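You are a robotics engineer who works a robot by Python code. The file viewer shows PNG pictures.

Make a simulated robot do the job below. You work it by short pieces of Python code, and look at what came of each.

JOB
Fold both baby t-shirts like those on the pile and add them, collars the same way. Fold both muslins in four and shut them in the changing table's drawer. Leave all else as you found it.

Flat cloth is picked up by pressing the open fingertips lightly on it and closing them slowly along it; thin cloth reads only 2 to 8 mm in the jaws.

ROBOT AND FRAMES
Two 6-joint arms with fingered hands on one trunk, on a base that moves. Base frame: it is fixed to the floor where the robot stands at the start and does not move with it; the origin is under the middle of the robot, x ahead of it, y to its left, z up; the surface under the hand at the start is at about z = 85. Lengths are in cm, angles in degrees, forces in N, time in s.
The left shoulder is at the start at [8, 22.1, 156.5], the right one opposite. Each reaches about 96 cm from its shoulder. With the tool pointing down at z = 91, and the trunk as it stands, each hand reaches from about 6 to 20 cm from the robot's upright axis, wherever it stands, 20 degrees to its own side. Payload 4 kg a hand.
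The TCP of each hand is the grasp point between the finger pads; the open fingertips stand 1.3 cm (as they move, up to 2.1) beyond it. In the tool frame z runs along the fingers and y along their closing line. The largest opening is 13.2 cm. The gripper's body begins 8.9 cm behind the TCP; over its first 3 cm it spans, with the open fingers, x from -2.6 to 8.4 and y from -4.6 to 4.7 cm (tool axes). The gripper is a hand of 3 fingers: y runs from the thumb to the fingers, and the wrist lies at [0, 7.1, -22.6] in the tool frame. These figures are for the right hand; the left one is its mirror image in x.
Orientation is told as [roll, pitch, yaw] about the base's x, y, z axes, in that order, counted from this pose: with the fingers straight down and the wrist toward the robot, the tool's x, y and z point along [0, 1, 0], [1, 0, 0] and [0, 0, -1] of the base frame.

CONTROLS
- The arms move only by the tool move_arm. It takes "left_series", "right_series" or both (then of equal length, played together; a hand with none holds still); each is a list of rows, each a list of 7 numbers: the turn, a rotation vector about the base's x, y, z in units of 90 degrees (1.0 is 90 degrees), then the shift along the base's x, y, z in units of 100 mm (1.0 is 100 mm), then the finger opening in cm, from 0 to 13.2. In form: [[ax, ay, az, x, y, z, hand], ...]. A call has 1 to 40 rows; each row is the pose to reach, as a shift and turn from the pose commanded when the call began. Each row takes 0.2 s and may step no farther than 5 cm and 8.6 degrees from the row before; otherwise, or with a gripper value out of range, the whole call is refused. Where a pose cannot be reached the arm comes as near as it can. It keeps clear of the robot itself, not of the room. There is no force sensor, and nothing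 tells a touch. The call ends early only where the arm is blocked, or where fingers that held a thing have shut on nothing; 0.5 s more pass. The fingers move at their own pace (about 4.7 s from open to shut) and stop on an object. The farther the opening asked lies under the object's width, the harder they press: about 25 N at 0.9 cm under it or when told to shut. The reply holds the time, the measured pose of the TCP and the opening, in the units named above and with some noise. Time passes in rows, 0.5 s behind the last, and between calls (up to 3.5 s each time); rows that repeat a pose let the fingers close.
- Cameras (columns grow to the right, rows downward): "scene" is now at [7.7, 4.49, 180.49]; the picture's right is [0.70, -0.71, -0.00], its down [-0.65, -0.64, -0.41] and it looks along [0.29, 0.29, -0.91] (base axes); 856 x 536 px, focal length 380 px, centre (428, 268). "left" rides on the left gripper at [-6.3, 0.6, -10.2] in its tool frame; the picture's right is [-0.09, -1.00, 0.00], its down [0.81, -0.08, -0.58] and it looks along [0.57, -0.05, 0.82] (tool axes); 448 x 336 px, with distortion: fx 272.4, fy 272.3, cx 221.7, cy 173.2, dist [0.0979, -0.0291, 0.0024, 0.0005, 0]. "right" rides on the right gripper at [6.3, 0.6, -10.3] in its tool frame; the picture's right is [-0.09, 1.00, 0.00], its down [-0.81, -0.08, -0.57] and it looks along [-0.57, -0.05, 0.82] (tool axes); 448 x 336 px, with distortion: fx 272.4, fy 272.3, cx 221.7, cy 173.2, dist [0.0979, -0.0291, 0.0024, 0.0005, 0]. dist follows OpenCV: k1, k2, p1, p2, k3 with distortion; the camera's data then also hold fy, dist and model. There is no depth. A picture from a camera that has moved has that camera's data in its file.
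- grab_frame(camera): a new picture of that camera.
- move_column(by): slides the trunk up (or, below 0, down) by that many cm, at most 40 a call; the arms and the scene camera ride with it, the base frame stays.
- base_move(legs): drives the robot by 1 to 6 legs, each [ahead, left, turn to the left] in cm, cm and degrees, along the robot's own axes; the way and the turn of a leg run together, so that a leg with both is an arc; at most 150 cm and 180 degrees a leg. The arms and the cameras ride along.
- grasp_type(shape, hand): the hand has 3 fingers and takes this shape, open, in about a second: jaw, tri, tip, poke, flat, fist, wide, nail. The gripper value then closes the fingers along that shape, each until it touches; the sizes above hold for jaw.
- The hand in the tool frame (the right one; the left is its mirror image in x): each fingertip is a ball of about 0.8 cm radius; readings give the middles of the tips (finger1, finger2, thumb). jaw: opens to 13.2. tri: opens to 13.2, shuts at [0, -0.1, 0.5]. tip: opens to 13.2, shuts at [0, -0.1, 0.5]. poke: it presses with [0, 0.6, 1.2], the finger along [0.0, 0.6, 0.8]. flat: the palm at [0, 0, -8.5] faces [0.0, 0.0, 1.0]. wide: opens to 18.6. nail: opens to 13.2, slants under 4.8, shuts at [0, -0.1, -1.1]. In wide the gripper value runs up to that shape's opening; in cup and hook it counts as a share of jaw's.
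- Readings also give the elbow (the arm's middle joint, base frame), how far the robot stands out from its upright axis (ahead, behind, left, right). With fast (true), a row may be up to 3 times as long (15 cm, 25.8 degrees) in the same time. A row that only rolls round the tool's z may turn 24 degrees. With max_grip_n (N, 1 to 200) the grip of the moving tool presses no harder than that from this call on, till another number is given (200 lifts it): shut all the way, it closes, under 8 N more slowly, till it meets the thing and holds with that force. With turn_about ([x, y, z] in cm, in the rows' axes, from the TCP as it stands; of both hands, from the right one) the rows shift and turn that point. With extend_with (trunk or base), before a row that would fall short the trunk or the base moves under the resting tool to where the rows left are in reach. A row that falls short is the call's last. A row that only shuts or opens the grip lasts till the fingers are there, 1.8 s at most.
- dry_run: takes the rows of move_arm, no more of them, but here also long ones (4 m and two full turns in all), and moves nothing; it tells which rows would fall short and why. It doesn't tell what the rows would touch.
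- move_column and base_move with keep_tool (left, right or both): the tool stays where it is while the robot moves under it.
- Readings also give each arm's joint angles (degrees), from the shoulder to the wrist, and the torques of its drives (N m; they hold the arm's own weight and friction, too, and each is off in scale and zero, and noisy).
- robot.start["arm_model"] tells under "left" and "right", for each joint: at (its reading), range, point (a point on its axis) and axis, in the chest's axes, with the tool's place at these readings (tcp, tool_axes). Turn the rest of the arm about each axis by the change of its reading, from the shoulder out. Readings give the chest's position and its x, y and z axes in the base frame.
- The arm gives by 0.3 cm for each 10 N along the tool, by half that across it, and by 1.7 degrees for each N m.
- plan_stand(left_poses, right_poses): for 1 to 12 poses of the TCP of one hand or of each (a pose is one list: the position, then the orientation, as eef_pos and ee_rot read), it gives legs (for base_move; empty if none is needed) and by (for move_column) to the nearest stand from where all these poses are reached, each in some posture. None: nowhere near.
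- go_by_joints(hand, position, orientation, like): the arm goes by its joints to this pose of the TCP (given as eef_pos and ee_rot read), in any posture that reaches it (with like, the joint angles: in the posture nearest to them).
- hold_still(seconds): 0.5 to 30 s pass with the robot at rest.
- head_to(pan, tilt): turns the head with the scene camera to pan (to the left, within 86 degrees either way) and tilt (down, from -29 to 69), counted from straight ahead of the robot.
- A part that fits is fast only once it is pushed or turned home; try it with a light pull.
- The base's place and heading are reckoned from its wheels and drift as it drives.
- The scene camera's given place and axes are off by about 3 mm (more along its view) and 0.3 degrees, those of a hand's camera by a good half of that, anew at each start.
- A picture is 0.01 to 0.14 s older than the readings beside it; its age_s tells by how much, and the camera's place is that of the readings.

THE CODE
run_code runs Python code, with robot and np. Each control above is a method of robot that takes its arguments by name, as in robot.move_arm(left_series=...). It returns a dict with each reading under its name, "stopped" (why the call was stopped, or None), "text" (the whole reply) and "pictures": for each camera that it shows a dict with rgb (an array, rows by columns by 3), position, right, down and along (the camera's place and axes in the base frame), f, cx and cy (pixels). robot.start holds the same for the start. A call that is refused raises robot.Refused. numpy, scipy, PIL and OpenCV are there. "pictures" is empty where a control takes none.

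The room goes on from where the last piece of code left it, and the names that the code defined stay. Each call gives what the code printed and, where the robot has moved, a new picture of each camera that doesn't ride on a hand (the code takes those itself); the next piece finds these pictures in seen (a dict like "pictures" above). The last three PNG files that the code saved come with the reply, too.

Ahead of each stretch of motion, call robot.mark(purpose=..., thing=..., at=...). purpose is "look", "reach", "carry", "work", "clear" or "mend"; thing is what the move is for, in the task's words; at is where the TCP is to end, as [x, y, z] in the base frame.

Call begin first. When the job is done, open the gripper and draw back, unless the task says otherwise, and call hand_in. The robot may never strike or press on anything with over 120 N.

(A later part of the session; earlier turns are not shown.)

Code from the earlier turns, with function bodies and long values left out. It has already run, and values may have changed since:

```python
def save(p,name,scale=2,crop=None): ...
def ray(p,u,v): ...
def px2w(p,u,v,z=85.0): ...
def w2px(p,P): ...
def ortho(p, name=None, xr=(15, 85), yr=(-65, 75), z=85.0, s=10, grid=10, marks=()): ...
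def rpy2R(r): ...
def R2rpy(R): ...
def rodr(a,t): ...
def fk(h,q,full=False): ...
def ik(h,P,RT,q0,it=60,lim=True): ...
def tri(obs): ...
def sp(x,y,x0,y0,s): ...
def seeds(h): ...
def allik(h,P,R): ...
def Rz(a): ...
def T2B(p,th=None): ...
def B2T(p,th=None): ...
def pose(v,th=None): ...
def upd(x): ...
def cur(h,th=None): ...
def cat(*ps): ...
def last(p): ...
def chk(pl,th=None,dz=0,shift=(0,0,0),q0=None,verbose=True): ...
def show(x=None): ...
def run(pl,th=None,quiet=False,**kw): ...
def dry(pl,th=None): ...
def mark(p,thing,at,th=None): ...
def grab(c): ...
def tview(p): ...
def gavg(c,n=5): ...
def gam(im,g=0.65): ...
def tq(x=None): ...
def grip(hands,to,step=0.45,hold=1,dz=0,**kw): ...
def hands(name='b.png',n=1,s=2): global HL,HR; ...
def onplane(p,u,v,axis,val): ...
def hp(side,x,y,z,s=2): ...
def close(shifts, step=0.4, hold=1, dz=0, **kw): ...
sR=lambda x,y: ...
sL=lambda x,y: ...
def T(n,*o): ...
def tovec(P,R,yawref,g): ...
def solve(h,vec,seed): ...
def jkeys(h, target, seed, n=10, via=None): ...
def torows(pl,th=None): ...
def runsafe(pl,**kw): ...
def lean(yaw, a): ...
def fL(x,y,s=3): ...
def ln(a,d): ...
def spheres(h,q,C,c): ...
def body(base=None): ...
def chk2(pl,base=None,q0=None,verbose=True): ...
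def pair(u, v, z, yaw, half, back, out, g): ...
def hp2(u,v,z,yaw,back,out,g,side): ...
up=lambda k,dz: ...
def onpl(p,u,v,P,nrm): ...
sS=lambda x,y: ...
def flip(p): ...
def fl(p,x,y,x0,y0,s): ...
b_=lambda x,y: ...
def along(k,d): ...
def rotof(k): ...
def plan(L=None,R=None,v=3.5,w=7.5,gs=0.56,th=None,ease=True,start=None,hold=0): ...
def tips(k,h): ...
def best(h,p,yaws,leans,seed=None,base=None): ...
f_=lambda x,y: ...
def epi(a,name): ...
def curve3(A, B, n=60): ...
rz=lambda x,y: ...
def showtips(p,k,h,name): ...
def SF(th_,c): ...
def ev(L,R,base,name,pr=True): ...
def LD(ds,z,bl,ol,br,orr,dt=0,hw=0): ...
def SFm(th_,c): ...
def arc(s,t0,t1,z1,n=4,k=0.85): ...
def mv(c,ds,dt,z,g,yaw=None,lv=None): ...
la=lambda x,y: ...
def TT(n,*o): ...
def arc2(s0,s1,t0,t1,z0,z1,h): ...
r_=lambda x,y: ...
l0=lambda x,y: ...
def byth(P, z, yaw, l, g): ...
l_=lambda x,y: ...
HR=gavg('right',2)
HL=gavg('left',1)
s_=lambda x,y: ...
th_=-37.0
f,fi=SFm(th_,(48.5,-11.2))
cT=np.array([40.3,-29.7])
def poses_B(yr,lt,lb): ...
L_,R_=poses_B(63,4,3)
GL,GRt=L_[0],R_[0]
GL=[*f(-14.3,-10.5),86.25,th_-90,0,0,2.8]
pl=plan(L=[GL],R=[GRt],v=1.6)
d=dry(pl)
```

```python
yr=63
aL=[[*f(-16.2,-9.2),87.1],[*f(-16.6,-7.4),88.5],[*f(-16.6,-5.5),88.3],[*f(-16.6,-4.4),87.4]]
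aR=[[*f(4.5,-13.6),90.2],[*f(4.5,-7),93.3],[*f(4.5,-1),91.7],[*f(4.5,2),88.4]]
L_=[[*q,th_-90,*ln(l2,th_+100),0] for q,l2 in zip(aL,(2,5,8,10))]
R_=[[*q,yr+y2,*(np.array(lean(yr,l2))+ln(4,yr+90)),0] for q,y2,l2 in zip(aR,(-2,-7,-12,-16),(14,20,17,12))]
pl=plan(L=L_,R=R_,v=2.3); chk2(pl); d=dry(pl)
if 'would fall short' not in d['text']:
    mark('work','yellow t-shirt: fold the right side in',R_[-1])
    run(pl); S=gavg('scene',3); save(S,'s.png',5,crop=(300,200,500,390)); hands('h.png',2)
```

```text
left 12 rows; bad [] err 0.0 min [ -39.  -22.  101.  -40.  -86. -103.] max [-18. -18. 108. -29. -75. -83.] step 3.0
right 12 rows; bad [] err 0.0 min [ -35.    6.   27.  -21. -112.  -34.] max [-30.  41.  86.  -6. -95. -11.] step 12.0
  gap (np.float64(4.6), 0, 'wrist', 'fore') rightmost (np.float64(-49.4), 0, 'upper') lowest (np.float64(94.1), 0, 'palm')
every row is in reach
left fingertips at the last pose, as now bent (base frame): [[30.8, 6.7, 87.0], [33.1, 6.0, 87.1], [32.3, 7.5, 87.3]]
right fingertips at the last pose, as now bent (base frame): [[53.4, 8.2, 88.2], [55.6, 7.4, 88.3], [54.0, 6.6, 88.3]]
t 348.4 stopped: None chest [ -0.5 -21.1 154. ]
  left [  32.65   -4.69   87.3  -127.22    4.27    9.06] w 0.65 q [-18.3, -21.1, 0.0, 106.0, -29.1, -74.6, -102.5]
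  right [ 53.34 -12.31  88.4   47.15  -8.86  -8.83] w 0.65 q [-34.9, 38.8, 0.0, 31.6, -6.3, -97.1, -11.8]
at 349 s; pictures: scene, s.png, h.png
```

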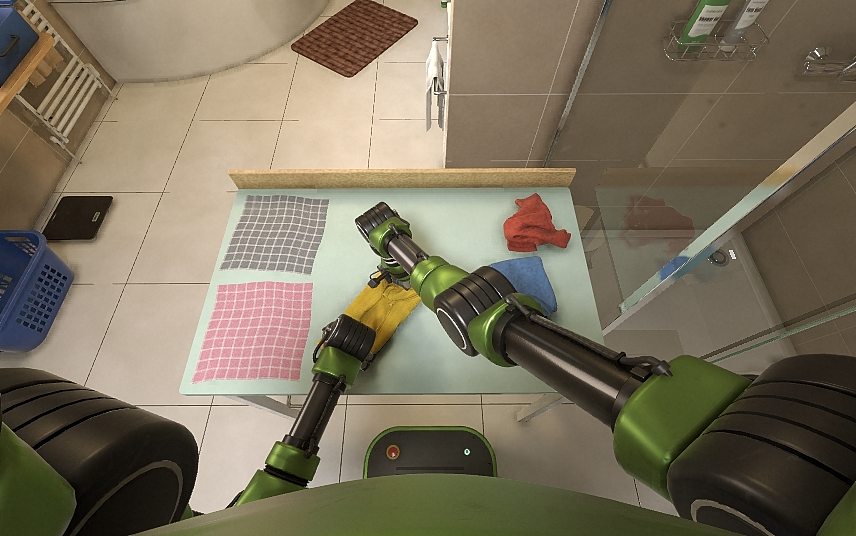

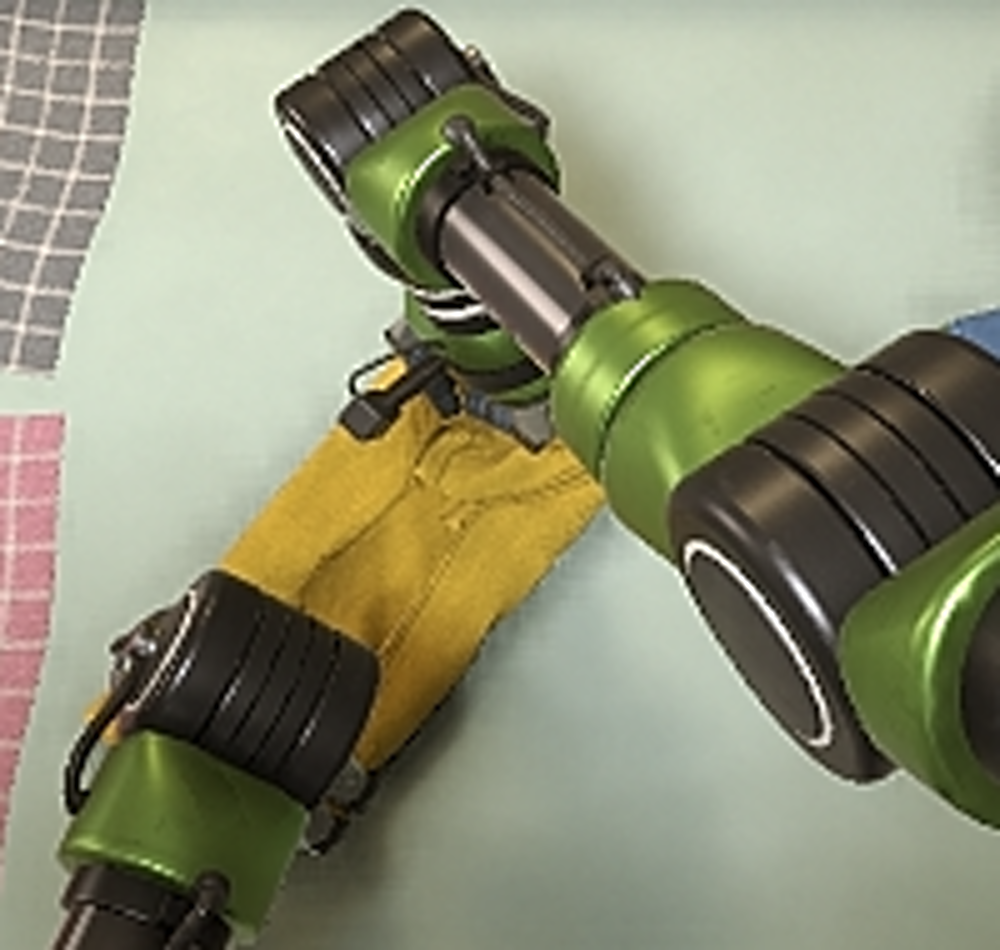

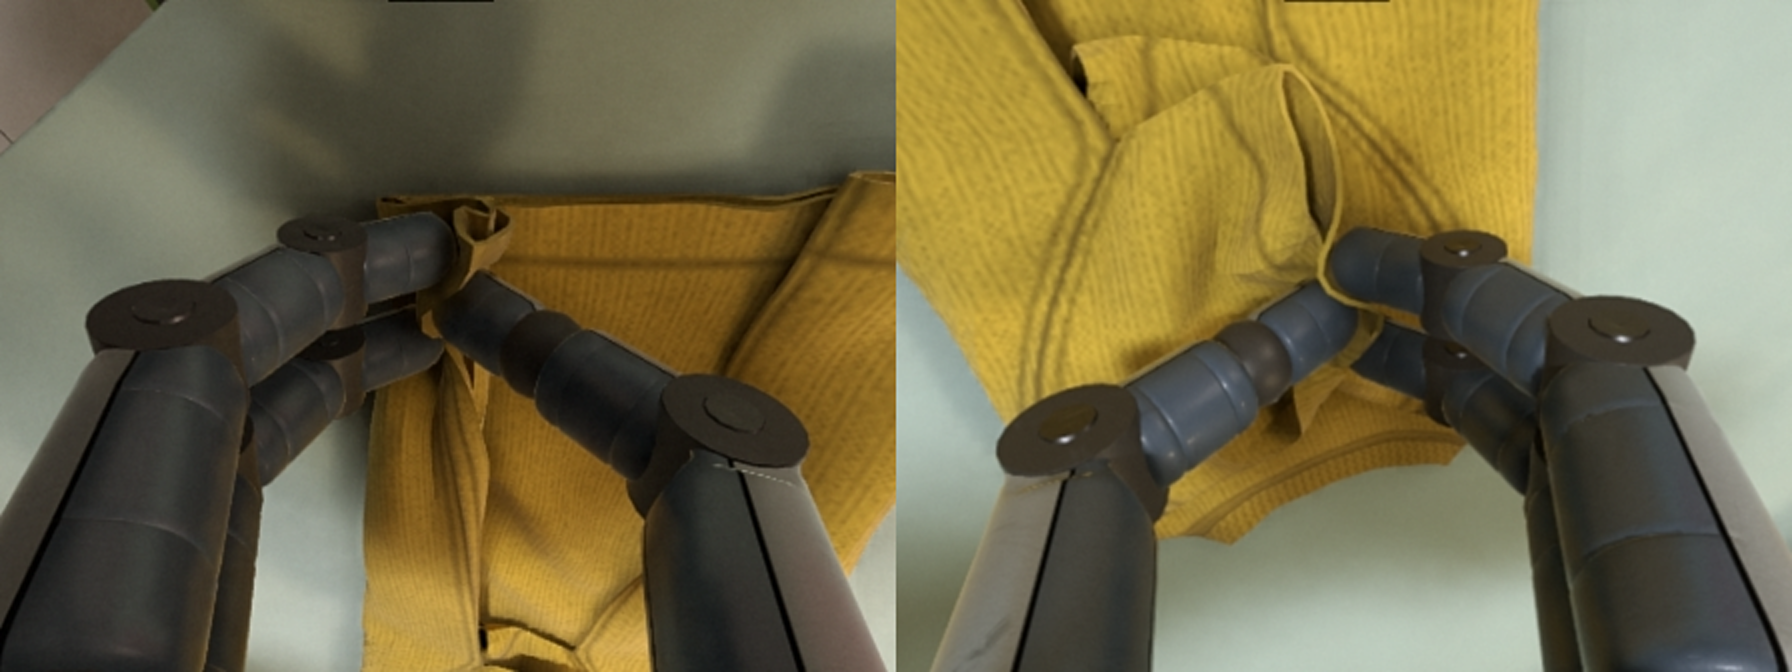

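```python
for p in [(378,200),(368,450),(363,640),(850,172),(896,500),(845,570)]: print('L',p,fi(hp('l',*p,85.8)))
for p in [(897,265),(1000,425),(1538,10),(1532,250),(1230,543),(1450,463),(1115,140)]: print('R',p,fi(hp('r',*p,85.8)))
s_=lambda x,y:(S,*sp(x,y,300,200,5))
for p in [(605,505),(500,618),(385,765),(335,428),(222,565),(85,712)]: print('S',p,fi(px2w(*s_(*p),85.8)[:2]-[.3,-.35]))
```

```text
L (378, 200) [-18.3  -6.3]
L (368, 450) [-10.   -6.5]
L (363, 640) [ 2.3 -6.7]
L (850, 172) [-20.2   2.7]
L (896, 500) [-12.2   7.7]
L (845, 570) [-9.1  7.9]
R (897, 265) [ 2.1 -6.7]
R (1000, 425) [ 6.6 -7.1]
R (1538, 10) [0.4 7.8]
R (1532, 250) [6.  7.8]
R (1230, 543) [14.2 -3.3]
R (1450, 463) [13.7  4.9]
R (1115, 140) [ 0.6 -1.5]
S (605, 505) [ 4.4 -6.7]
S (500, 618) [-3.8 -6.2]
S (385, 765) [-13.1  -6.4]
S (335, 428) [-0.7  7.7]
S (222, 565) [-10.1   7.2]
S (85, 712) [-20.    7.4]
at 349 s; pictures: none, as the robot has not moved
```

```python
def ev2(L,R,base,name,seedL=(0,15,0,70,-20,-90,-40),seedR=(-20,15,0,70,-20,-90,0)):
    C,c=body(base); Q={}; E={}
    for h,K,q0 in(('left',L,seedL),('right',R,seedR)):
        qs=[];es=[]; q=np.array(q0,float)
        for k in K:
            P,R_=pose(k); q1,e=ik(h,C.T@(P-c),C.T@R_,q,200)
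            if e>.1:
                q2,e2=ik(h,C.T@(P-c),C.T@R_,np.array(q0,float),200)
                if e2<e: q1,e=q2,e2
            q=q1; qs.append(q1); es.append(e)
        Q[h]=np.array(qs); E[h]=np.round(es,1).tolist()
    g=[]
    for i in range(len(L)):
        A,ra,na=spheres('left',Q['left'][i],C,c); B,rb,nb=spheres('right',Q['right'][i],C,c)
        D=np.linalg.norm(A[:,None]-B[None],axis=2)-ra[:,None]-rb[None]; a,b=np.unravel_index(D.argmin(),D.shape); g.append((round(float(D.min()),1),na[a][:3],nb[b][:3]))
    print(name,'errL',E['left'],'errR',E['right']); print('    gap',g); print('    j6',Q['left'][:,5].round(),Q['right'][:,5].round(),'j7',Q['left'][:,6].round(),Q['right'][:,6].round())
    return Q
def PP(F,th,s,z,back,out,g=0,half=4.9,tc=0.5,yaw=None):
    y=th if yaw is None else yaw
    return ([*F(s,tc+half),z,y,*(np.array(ln(back,th+180))+ln(out,th+90)),g],[*F(s,tc-half),z,y,*(np.array(ln(back,th+180))+ln(out,th-90)),g])
for dzb in (-8,-4,0):
    ks=[PP(f,th_,11,86.5,3,10),PP(f,th_,7,94,15,10),PP(f,th_,-3,99,30,10),PP(f,th_,-13,95,30,10),PP(f,th_,-17,89.5,25,10)]
    ev2([k[0] for k in ks],[k[1] for k in ks],(0,0,0,dzb),'X dz%d'%dzb)
fp,fpi=SFm(8,(51,-45.7)); fm,_=SFm(-15,(50,-28))
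for dzb in (0,4):
    ks=[PP(f,th_,-17,87.5,20,10),PP(f,th_,-10,104,45,10),PP(fm,-15,0,109,50,10,tc=0),PP(fp,8,7,107,50,10,tc=0),PP(fp,8,-1,98,38,10,tc=0),PP(fp,8,-6.5,91.5,25,10,tc=0)]
    ev2([k[0] for k in ks],[k[1] for k in ks],(0,0,0,dzb),'carry dz%d'%dzb)
```

```text
X dz-8 errL [0.1, 7.6, 9.5, 6.0, 2.5] errR [0.0, 0.0, 0.0, 0.0, 0.0]
    gap [(-3.7, 'cam', 'cam'), (-1.3, 'cam', 'cam'), (-0.6, 'cam', 'cam'), (-1.6, 'cam', 'cam'), (-2.8, 'cam', 'cam')]
    j6 [-103. -115. -115. -115. -115.] [-104. -109. -109. -100.  -91.] j7 [-26. -33. -40. -53. -57.] [55. 68. 84. 95. 97.]
X dz-4 errL [2.4, 3.7, 5.4, 2.1, 0.0] errR [0.0, 0.0, 0.0, 0.0, 0.0]
    gap [(-2.9, 'cam', 'cam'), (-2.6, 'cam', 'cam'), (-2.0, 'cam', 'cam'), (-3.1, 'cam', 'cam'), (-3.8, 'cam', 'cam')]
    j6 [ -97. -115. -115. -115. -113.] [ -98. -103. -102.  -94.  -84.] j7 [-25. -32. -41. -52. -56.] [51. 65. 82. 94. 95.]
X dz0 errL [4.2, 0.0, 1.6, 0.0, 0.0] errR [0.0, 0.0, 0.0, 0.0, 0.0]
    gap [(-0.7, 'cam', 'cam'), (-3.7, 'cam', 'cam'), (-3.3, 'cam', 'cam'), (-3.8, 'cam', 'cam'), (-3.8, 'cam', 'cam')]
    j6 [ -91. -115. -115. -112. -106.] [-90. -97. -96. -87. -78.] j7 [-25. -32. -41. -52. -55.] [45. 62. 81. 93. 93.]
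carry dz0 errL [0.0, 0.0, 0.0, 0.0, 0.0, 0.0] errR [0.0, 0.0, 0.0, 0.0, 0.0, 0.0]
    gap [(-3.7, 'cam', 'cam'), (-4.0, 'cam', 'cam'), (-4.1, 'cam', 'cam'), (-4.1, 'cam', 'cam'), (-3.9, 'cam', 'cam'), (-3.8, 'cam', 'cam')]
    j6 [-107. -114. -105.  -91.  -89.  -87.] [ -75. -100. -104. -107. -108. -111.] j7 [-53. -51.  12.  50.  54.  53.] [ 89.  95.  32. -24. -28. -30.]
carry dz4 errL [0.0, 0.0, 0.0, 0.0, 0.0, 0.0] errR [0.0, 0.0, 0.0, 0.0, 0.0, 0.0]
    gap [(-3.7, 'cam', 'cam'), (-4.0, 'cam', 'cam'), (-4.1, 'cam', 'cam'), (-4.1, 'cam', 'cam'), (-3.9, 'cam', 'cam'), (-3.8, 'cam', 'cam')]
    j6 [-100. -108.  -98.  -85.  -82.  -80.] [ -68.  -93.  -97. -100. -101. -104.] j7 [-52. -53.  11.  51.  53.  51.] [ 86.  95.  32. -25. -29. -31.]
at 349 s; pictures: none, as the robot has not moved
```

```python
def PQ(F,th,s,z,back,out,g=0,half=4.9,tc=0.5,dy=0):
    # thumbs toward +s; back>0 leans the wrists toward -s
    return ([*F(s,tc+half),z,th-180+dy,*(np.array(ln(back,th+180))+ln(out,th+90)),g],[*F(s,tc-half),z,th+180-dy,*(np.array(ln(back,th+180))+ln(out,th-90)),g])
sL=(-30,15,0,70,-20,-70,-150); sR=(0,15,0,70,-20,-70,-140)
for base in ((0,25,0,-5),(0,30,0,-8),(0,27,-12,-4)):
    ks=[PQ(f,th_,11,86.5,0,10,dy=8),PQ(f,th_,7,94,5,10,dy=6),PQ(f,th_,-3,99,10,10,dy=4),PQ(f,th_,-13,95,12,10,dy=2),PQ(f,th_,-17,89.5,12,10,dy=2)]
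    ev2([k[0] for k in ks],[k[1] for k in ks],base,'X %s'%(base,),sL,sR)
```

```text
X (0, 25, 0, -5) errL [2.5, 1.9, 2.5, 5.2, 7.3] errR [0.0, 0.0, 0.0, 0.0, 0.0]
    gap [(1.2, 'wri', 'wri'), (1.5, 'wri', 'wri'), (2.3, 'wri', 'wri'), (3.6, 'box', 'box'), (3.0, 'fin', 'fin')]
    j6 [-30. -51. -60. -53. -44.] [-58. -67. -76. -83. -84.] j7 [-172. -172. -172. -172. -172.] [-127. -127. -117.  -96.  -82.]
X (0, 30, 0, -8) errL [0.4, 0.0, 0.1, 1.4, 2.1] errR [0.0, 0.0, 0.0, 0.0, 0.0]
    gap [(0.8, 'wri', 'wri'), (1.1, 'wri', 'wri'), (1.8, 'wri', 'wri'), (3.2, 'wri', 'wri'), (3.2, 'box', 'box')]
    j6 [-28. -52. -63. -56. -46.] [-61. -69. -75. -77. -79.] j7 [-172. -171. -172. -172. -172.] [-136. -137. -128. -105.  -90.]
X (0, 27, -12, -4) errL [0.3, 0.5, 1.2, 3.4, 5.1] errR [0.0, 0.0, 0.0, 0.0, 0.0]
    gap [(1.1, 'wri', 'wri'), (1.4, 'wri', 'wri'), (2.1, 'wri', 'wri'), (3.3, 'box', 'box'), (3.5, 'box', 'box')]
    j6 [-38. -52. -59. -49. -39.] [-55. -64. -73. -76. -76.] j7 [-172. -172. -172. -172. -172.] [-126. -127. -120. -101.  -88.]
at 349 s; pictures: none, as the robot has not moved
```

```python
S=gavg('scene',4); save(gam(S['rgb'][380:500,180:620],.8),'s.png',3)
for z in (20,30,40): print(z,[px2w(S,*p,z).round(1).tolist() for p in [(430,427),(364,465),(496,465),(378,431)]])
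print('leg foot L',px2w(S,303,420,0).round(1),'R',px2w(S,520,419,0).round(1))
for base in ((0,33,0,-9),(-1,35,0,-11),(0,33,-6,-7)):
    ks=[PQ(f,th_,11,86.5,0,10,dy=8),PQ(f,th_,7,94,5,10,dy=6),PQ(f,th_,-3,99,10,10,dy=4),PQ(f,th_,-13,95,12,10,dy=4),PQ(f,th_,-17,89.5,12,10,dy=4)]
    ev2([k[0] for k in ks],[k[1] for k in ks],base,'X %s'%(base,),sL,sR)
```

```text
20 [[23.4, -22.2, 20.0], [10.6, 2.4, 20.0], [10.2, -46.4, 20.0], [22.1, -2.2, 20.0]]
30 [[22.5, -22.1, 30.0], [10.5, 0.9, 30.0], [10.1, -44.8, 30.0], [21.3, -3.4, 30.0]]
40 [[21.6, -22.0, 40.0], [10.4, -0.6, 40.0], [10.1, -43.2, 40.0], [20.5, -4.6, 40.0]]
leg foot L [28.5 33.3  0. ] R [ 28.2 -61.8   0. ]
X (0, 33, 0, -9) errL [1.6, 0.0, 0.0, 0.0, 0.0] errR [0.0, 0.0, 0.0, 0.0, 0.0]
    gap [(0.7, 'wri', 'wri'), (1.0, 'wri', 'wri'), (1.6, 'wri', 'wri'), (2.4, 'wri', 'wri'), (3.1, 'wri', 'wri')]
    j6 [-23. -51. -63. -58. -48.] [-61. -69. -74. -74. -75.] j7 [-168. -168. -169. -168. -168.] [-141. -142. -134. -110.  -94.]
X (-1, 35, 0, -11) errL [2.5, 0.0, 0.0, 0.0, 0.0] errR [0.0, 0.0, 0.0, 0.0, 0.0]
    gap [(0.8, 'wri', 'wri'), (0.9, 'wri', 'wri'), (1.4, 'wri', 'wri'), (2.1, 'wri', 'wri'), (2.7, 'wri', 'wri')]
    j6 [-26. -52. -65. -61. -52.] [-63. -71. -76. -73. -72.] j7 [-166. -167. -168. -167. -166.] [-144. -146. -140. -118. -101.]
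X (0, 33, -6, -7) errL [0.6, 0.0, 0.0, 0.0, 0.0] errR [0.0, 0.0, 0.0, 0.0, 0.0]
    gap [(0.7, 'wri', 'wri'), (1.1, 'wri', 'wri'), (1.6, 'wri', 'wri'), (2.4, 'wri', 'wri'), (3.0, 'wri', 'wri')]
    j6 [-24. -51. -61. -54. -44.] [-57. -66. -71. -72. -72.] j7 [-166. -167. -168. -167. -166.] [-138. -139. -132. -109.  -94.]
at 349 s; pictures: s.png
```

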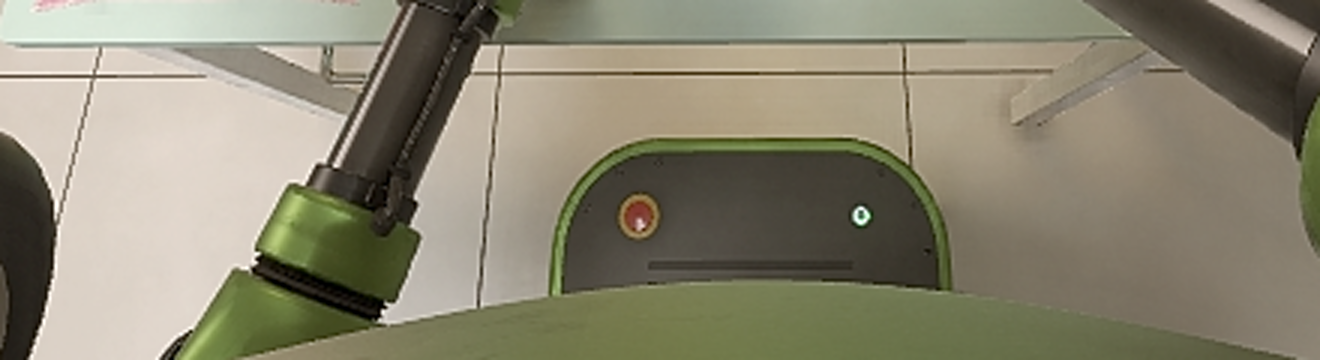

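```python
cl=cur('left'); cr=cur('right')
mark('clear','yellow t-shirt',[52,-22,97])
pl=plan(L=[mv(cl,0,0.8,87.3,1.2),mv(cl,0,2.6,87.1,2.2),mv(cl,0,3.3,86.9,2.3),mv(cl,0,3.6,89.5,2.6)],
        R=[mv(cr,0,0.5,88.3,1.2),mv(cr,0,2.3,88.3,2.4,lv=lean(47,16)),mv(cr,0,4.0,88.9,2.6,lv=lean(47,20)),mv(cr,0,4.3,91.5,2.8,lv=lean(47,20))],v=1.6,gs=0.55,ease=False)
a_,b_=PQ(f,th_,10.5,97,0,10,3.2,half=6.5,dy=8); a_[3]=-178
pl=cat(pl,plan(L=[[38,-1,95,-142,3,12,2.8],[50,-4,98,-163,5,11,3],a_],R=[[53,-16,96,70,-14,-14,3],[51,-24,97.5,105,-9,-10,3.2],b_],start=last(pl),w=8)); chk2(pl); d=dry(pl)
```

```text
left 21 rows; bad [] err 0.0 min [ -17.  -21.   78.  -29.  -74. -164.] max [  -2.   19.  116.   -1.  -62. -104.] step 8.0
right 21 rows; bad [] err 0.0 min [ -35.    9.   12.  -36. -108. -101.] max [-30.  49.  91.  -4. -81. -11.] step 15.0
  gap (np.float64(2.0), 20, 'fore', 'wrist') rightmost (np.float64(-49.3), 0, 'upper') lowest (np.float64(94.4), 5, 'palm')
every row is in reach
left fingertips at the last pose, as now bent (base frame): [[60.2, 11.1, 96.6], [61.1, 8.9, 96.9], [61.8, 10.5, 96.9]]
right fingertips at the last pose, as now bent (base frame): [[56.7, -3.0, 96.5], [57.6, -0.8, 96.8], [58.3, -2.4, 96.9]]
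at 349 s; pictures: scene
```

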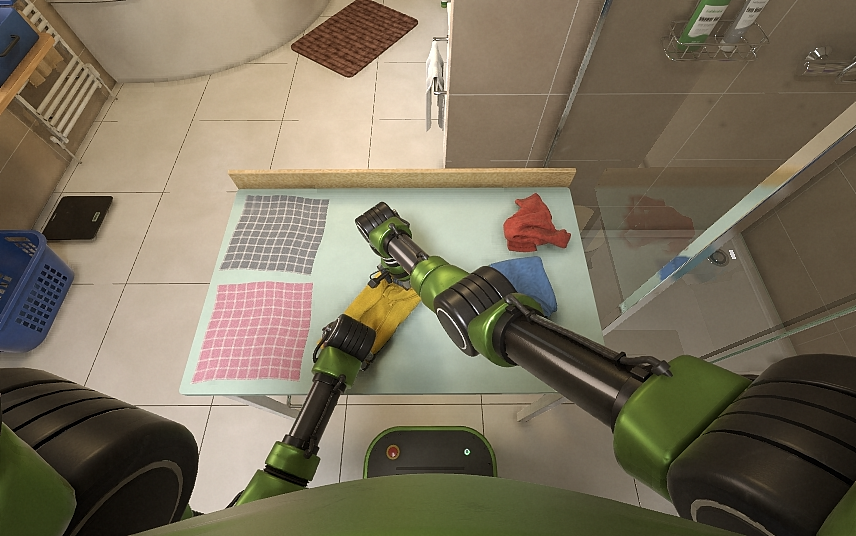

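```python
run(pl); S=gavg('scene',3); save(S,'s.png',5,crop=(300,200,500,390)); hands('h.png',2)
```

```text
t 354.1 stopped: None chest [ -0.4 -21.2 154. ]
  left [  61.05  -11.87   97.05 -177.77    6.12    7.81] w 3.1 q [-11.1, 18.3, 0.0, 79.1, -1.9, -63.1, -163.3]
  right [ 53.26 -22.33  97.02 135.07  -6.06  -8.21] w 3.06 q [-30.9, 10.2, 0.0, 89.1, -35.3, -80.8, -100.8]
at 354 s; pictures: scene, s.png, h.png
```

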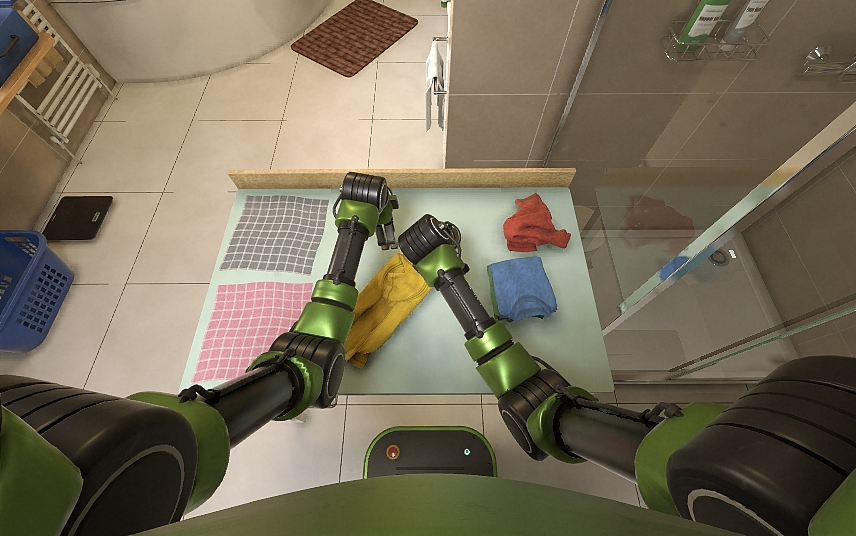

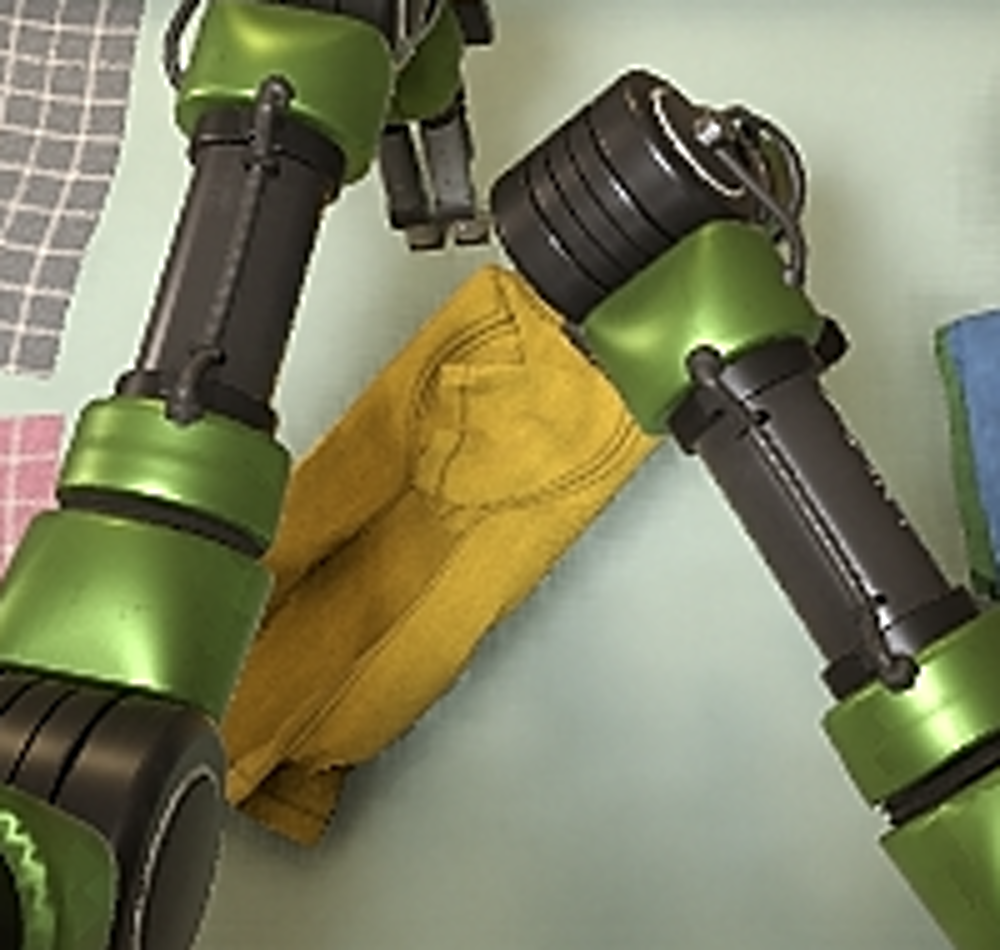

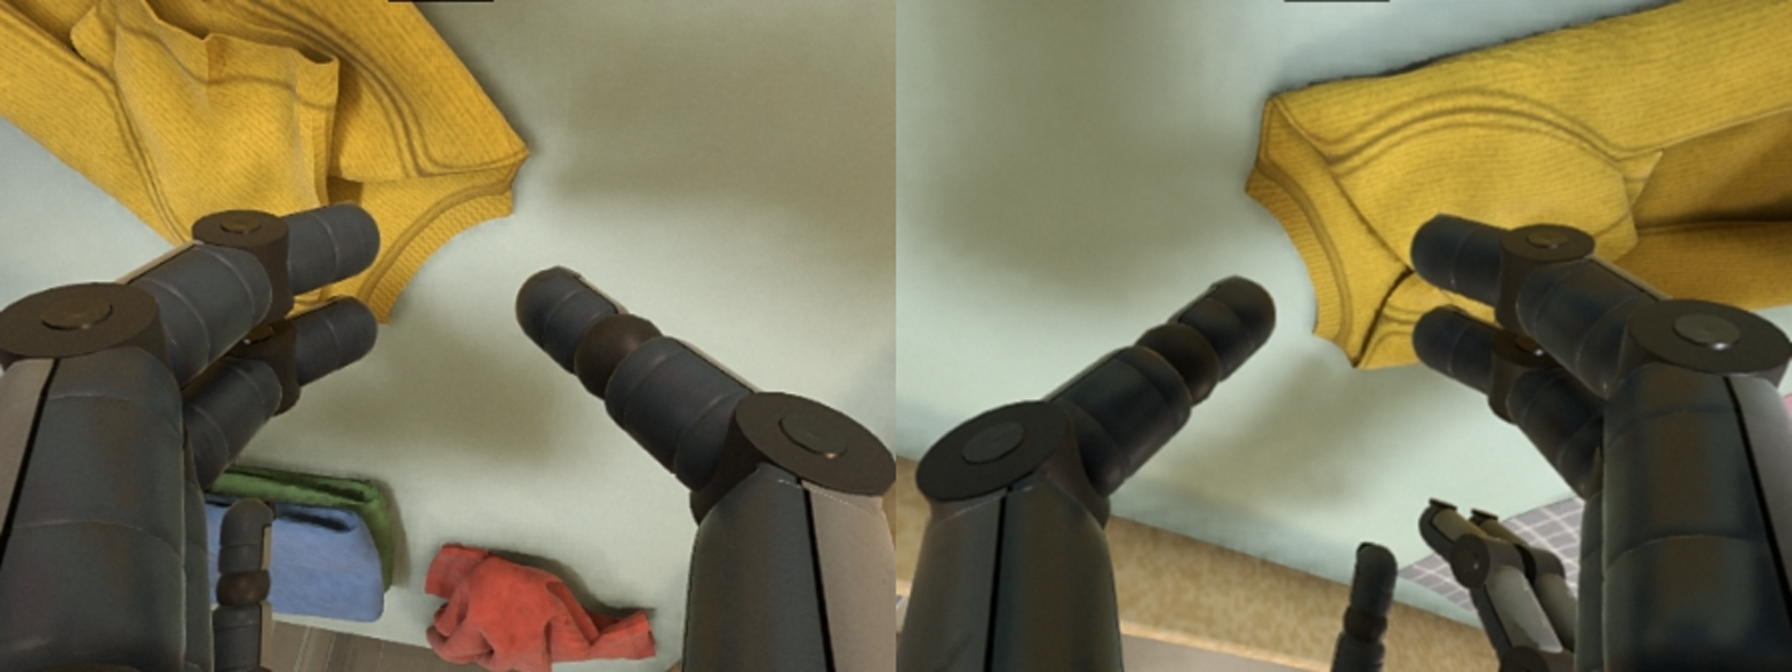

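```python
import inspect
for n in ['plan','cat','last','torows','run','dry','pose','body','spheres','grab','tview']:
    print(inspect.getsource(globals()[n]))
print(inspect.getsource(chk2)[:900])
show()
S=gavg('scene',6); save(gam(S['rgb'],.8),'a.png',2); ortho(S,'o.png',xr=(15,90),yr=(-70,42),z=85.5,s=12,grid=10); hands('h.png',4)
```

```text
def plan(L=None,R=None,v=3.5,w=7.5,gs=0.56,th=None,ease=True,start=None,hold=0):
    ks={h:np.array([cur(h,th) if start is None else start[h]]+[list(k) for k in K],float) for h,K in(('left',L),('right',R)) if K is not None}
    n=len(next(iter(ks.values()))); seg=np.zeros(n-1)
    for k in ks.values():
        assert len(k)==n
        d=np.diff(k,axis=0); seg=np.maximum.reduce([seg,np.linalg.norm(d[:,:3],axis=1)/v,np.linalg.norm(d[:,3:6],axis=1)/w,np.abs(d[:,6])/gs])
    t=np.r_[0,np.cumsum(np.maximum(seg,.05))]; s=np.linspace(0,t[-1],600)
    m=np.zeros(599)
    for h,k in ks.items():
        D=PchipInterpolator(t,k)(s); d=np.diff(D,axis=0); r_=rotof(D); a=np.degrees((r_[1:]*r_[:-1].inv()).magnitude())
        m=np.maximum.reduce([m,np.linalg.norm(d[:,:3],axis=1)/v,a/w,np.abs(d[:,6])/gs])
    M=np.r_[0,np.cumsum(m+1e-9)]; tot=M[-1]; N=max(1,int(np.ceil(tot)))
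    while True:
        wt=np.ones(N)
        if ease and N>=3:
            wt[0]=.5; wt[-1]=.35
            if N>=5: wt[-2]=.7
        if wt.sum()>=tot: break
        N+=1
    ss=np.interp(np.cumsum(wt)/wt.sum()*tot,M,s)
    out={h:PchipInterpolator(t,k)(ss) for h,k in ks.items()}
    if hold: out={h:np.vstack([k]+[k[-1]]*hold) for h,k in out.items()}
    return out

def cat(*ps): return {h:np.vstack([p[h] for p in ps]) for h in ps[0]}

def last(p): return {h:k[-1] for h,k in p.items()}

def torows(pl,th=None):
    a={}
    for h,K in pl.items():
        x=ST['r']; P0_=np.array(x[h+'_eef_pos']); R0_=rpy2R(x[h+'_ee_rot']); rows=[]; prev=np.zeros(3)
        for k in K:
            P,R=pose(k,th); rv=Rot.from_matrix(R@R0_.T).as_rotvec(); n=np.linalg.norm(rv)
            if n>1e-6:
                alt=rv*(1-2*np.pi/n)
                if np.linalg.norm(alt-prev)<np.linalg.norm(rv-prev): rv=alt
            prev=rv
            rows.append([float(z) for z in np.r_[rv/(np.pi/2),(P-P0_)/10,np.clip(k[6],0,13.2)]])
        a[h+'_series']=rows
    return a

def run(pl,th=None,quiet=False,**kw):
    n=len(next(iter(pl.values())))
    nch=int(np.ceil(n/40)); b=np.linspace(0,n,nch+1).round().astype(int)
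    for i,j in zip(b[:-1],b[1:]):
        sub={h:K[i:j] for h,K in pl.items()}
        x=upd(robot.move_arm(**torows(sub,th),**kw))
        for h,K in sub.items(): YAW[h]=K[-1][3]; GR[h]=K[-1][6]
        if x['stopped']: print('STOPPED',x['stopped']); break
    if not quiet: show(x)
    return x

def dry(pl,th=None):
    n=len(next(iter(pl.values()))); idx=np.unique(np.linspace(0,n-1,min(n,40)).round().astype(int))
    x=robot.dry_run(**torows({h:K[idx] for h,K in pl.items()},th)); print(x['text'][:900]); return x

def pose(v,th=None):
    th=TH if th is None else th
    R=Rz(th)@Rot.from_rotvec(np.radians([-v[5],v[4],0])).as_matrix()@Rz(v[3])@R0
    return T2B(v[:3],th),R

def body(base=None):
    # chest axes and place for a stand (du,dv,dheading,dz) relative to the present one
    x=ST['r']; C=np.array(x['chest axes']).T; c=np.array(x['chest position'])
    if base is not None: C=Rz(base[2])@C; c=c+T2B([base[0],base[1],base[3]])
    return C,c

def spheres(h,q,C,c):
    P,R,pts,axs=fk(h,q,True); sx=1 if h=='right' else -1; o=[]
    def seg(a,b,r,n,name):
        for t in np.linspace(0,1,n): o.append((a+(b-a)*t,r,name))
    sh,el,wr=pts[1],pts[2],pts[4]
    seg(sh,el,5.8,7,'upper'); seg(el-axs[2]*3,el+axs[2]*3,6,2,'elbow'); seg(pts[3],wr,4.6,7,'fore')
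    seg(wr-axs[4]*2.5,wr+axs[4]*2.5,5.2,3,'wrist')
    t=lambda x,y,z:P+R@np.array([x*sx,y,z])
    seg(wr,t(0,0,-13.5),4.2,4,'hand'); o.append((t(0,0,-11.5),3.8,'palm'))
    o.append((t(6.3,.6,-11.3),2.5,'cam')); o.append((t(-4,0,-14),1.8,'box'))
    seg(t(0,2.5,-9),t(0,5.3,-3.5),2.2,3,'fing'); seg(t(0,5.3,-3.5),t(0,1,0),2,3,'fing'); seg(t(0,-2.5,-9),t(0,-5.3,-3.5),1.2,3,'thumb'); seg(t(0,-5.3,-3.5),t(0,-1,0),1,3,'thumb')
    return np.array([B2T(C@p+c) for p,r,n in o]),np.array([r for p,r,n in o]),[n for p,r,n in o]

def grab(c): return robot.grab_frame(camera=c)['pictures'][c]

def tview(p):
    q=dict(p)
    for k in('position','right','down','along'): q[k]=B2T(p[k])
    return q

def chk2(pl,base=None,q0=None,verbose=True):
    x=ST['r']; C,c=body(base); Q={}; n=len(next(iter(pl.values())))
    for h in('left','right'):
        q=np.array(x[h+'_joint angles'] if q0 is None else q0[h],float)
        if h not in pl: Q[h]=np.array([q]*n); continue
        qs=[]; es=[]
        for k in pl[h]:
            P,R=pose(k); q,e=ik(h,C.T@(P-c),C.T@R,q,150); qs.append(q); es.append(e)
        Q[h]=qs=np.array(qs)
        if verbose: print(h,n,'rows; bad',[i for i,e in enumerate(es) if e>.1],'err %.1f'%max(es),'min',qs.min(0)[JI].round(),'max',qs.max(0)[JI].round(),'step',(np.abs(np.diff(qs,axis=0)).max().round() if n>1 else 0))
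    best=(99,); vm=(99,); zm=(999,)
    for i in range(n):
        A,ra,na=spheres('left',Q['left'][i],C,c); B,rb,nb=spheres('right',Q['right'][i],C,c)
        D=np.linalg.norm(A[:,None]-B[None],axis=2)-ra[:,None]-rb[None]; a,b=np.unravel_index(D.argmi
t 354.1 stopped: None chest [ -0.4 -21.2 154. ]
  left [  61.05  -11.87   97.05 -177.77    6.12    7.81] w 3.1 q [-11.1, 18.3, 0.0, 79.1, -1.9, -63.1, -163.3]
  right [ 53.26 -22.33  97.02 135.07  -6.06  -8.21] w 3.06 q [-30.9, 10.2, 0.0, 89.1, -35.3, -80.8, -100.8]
at 354 s; pictures: a.png, o.png, h.png
```

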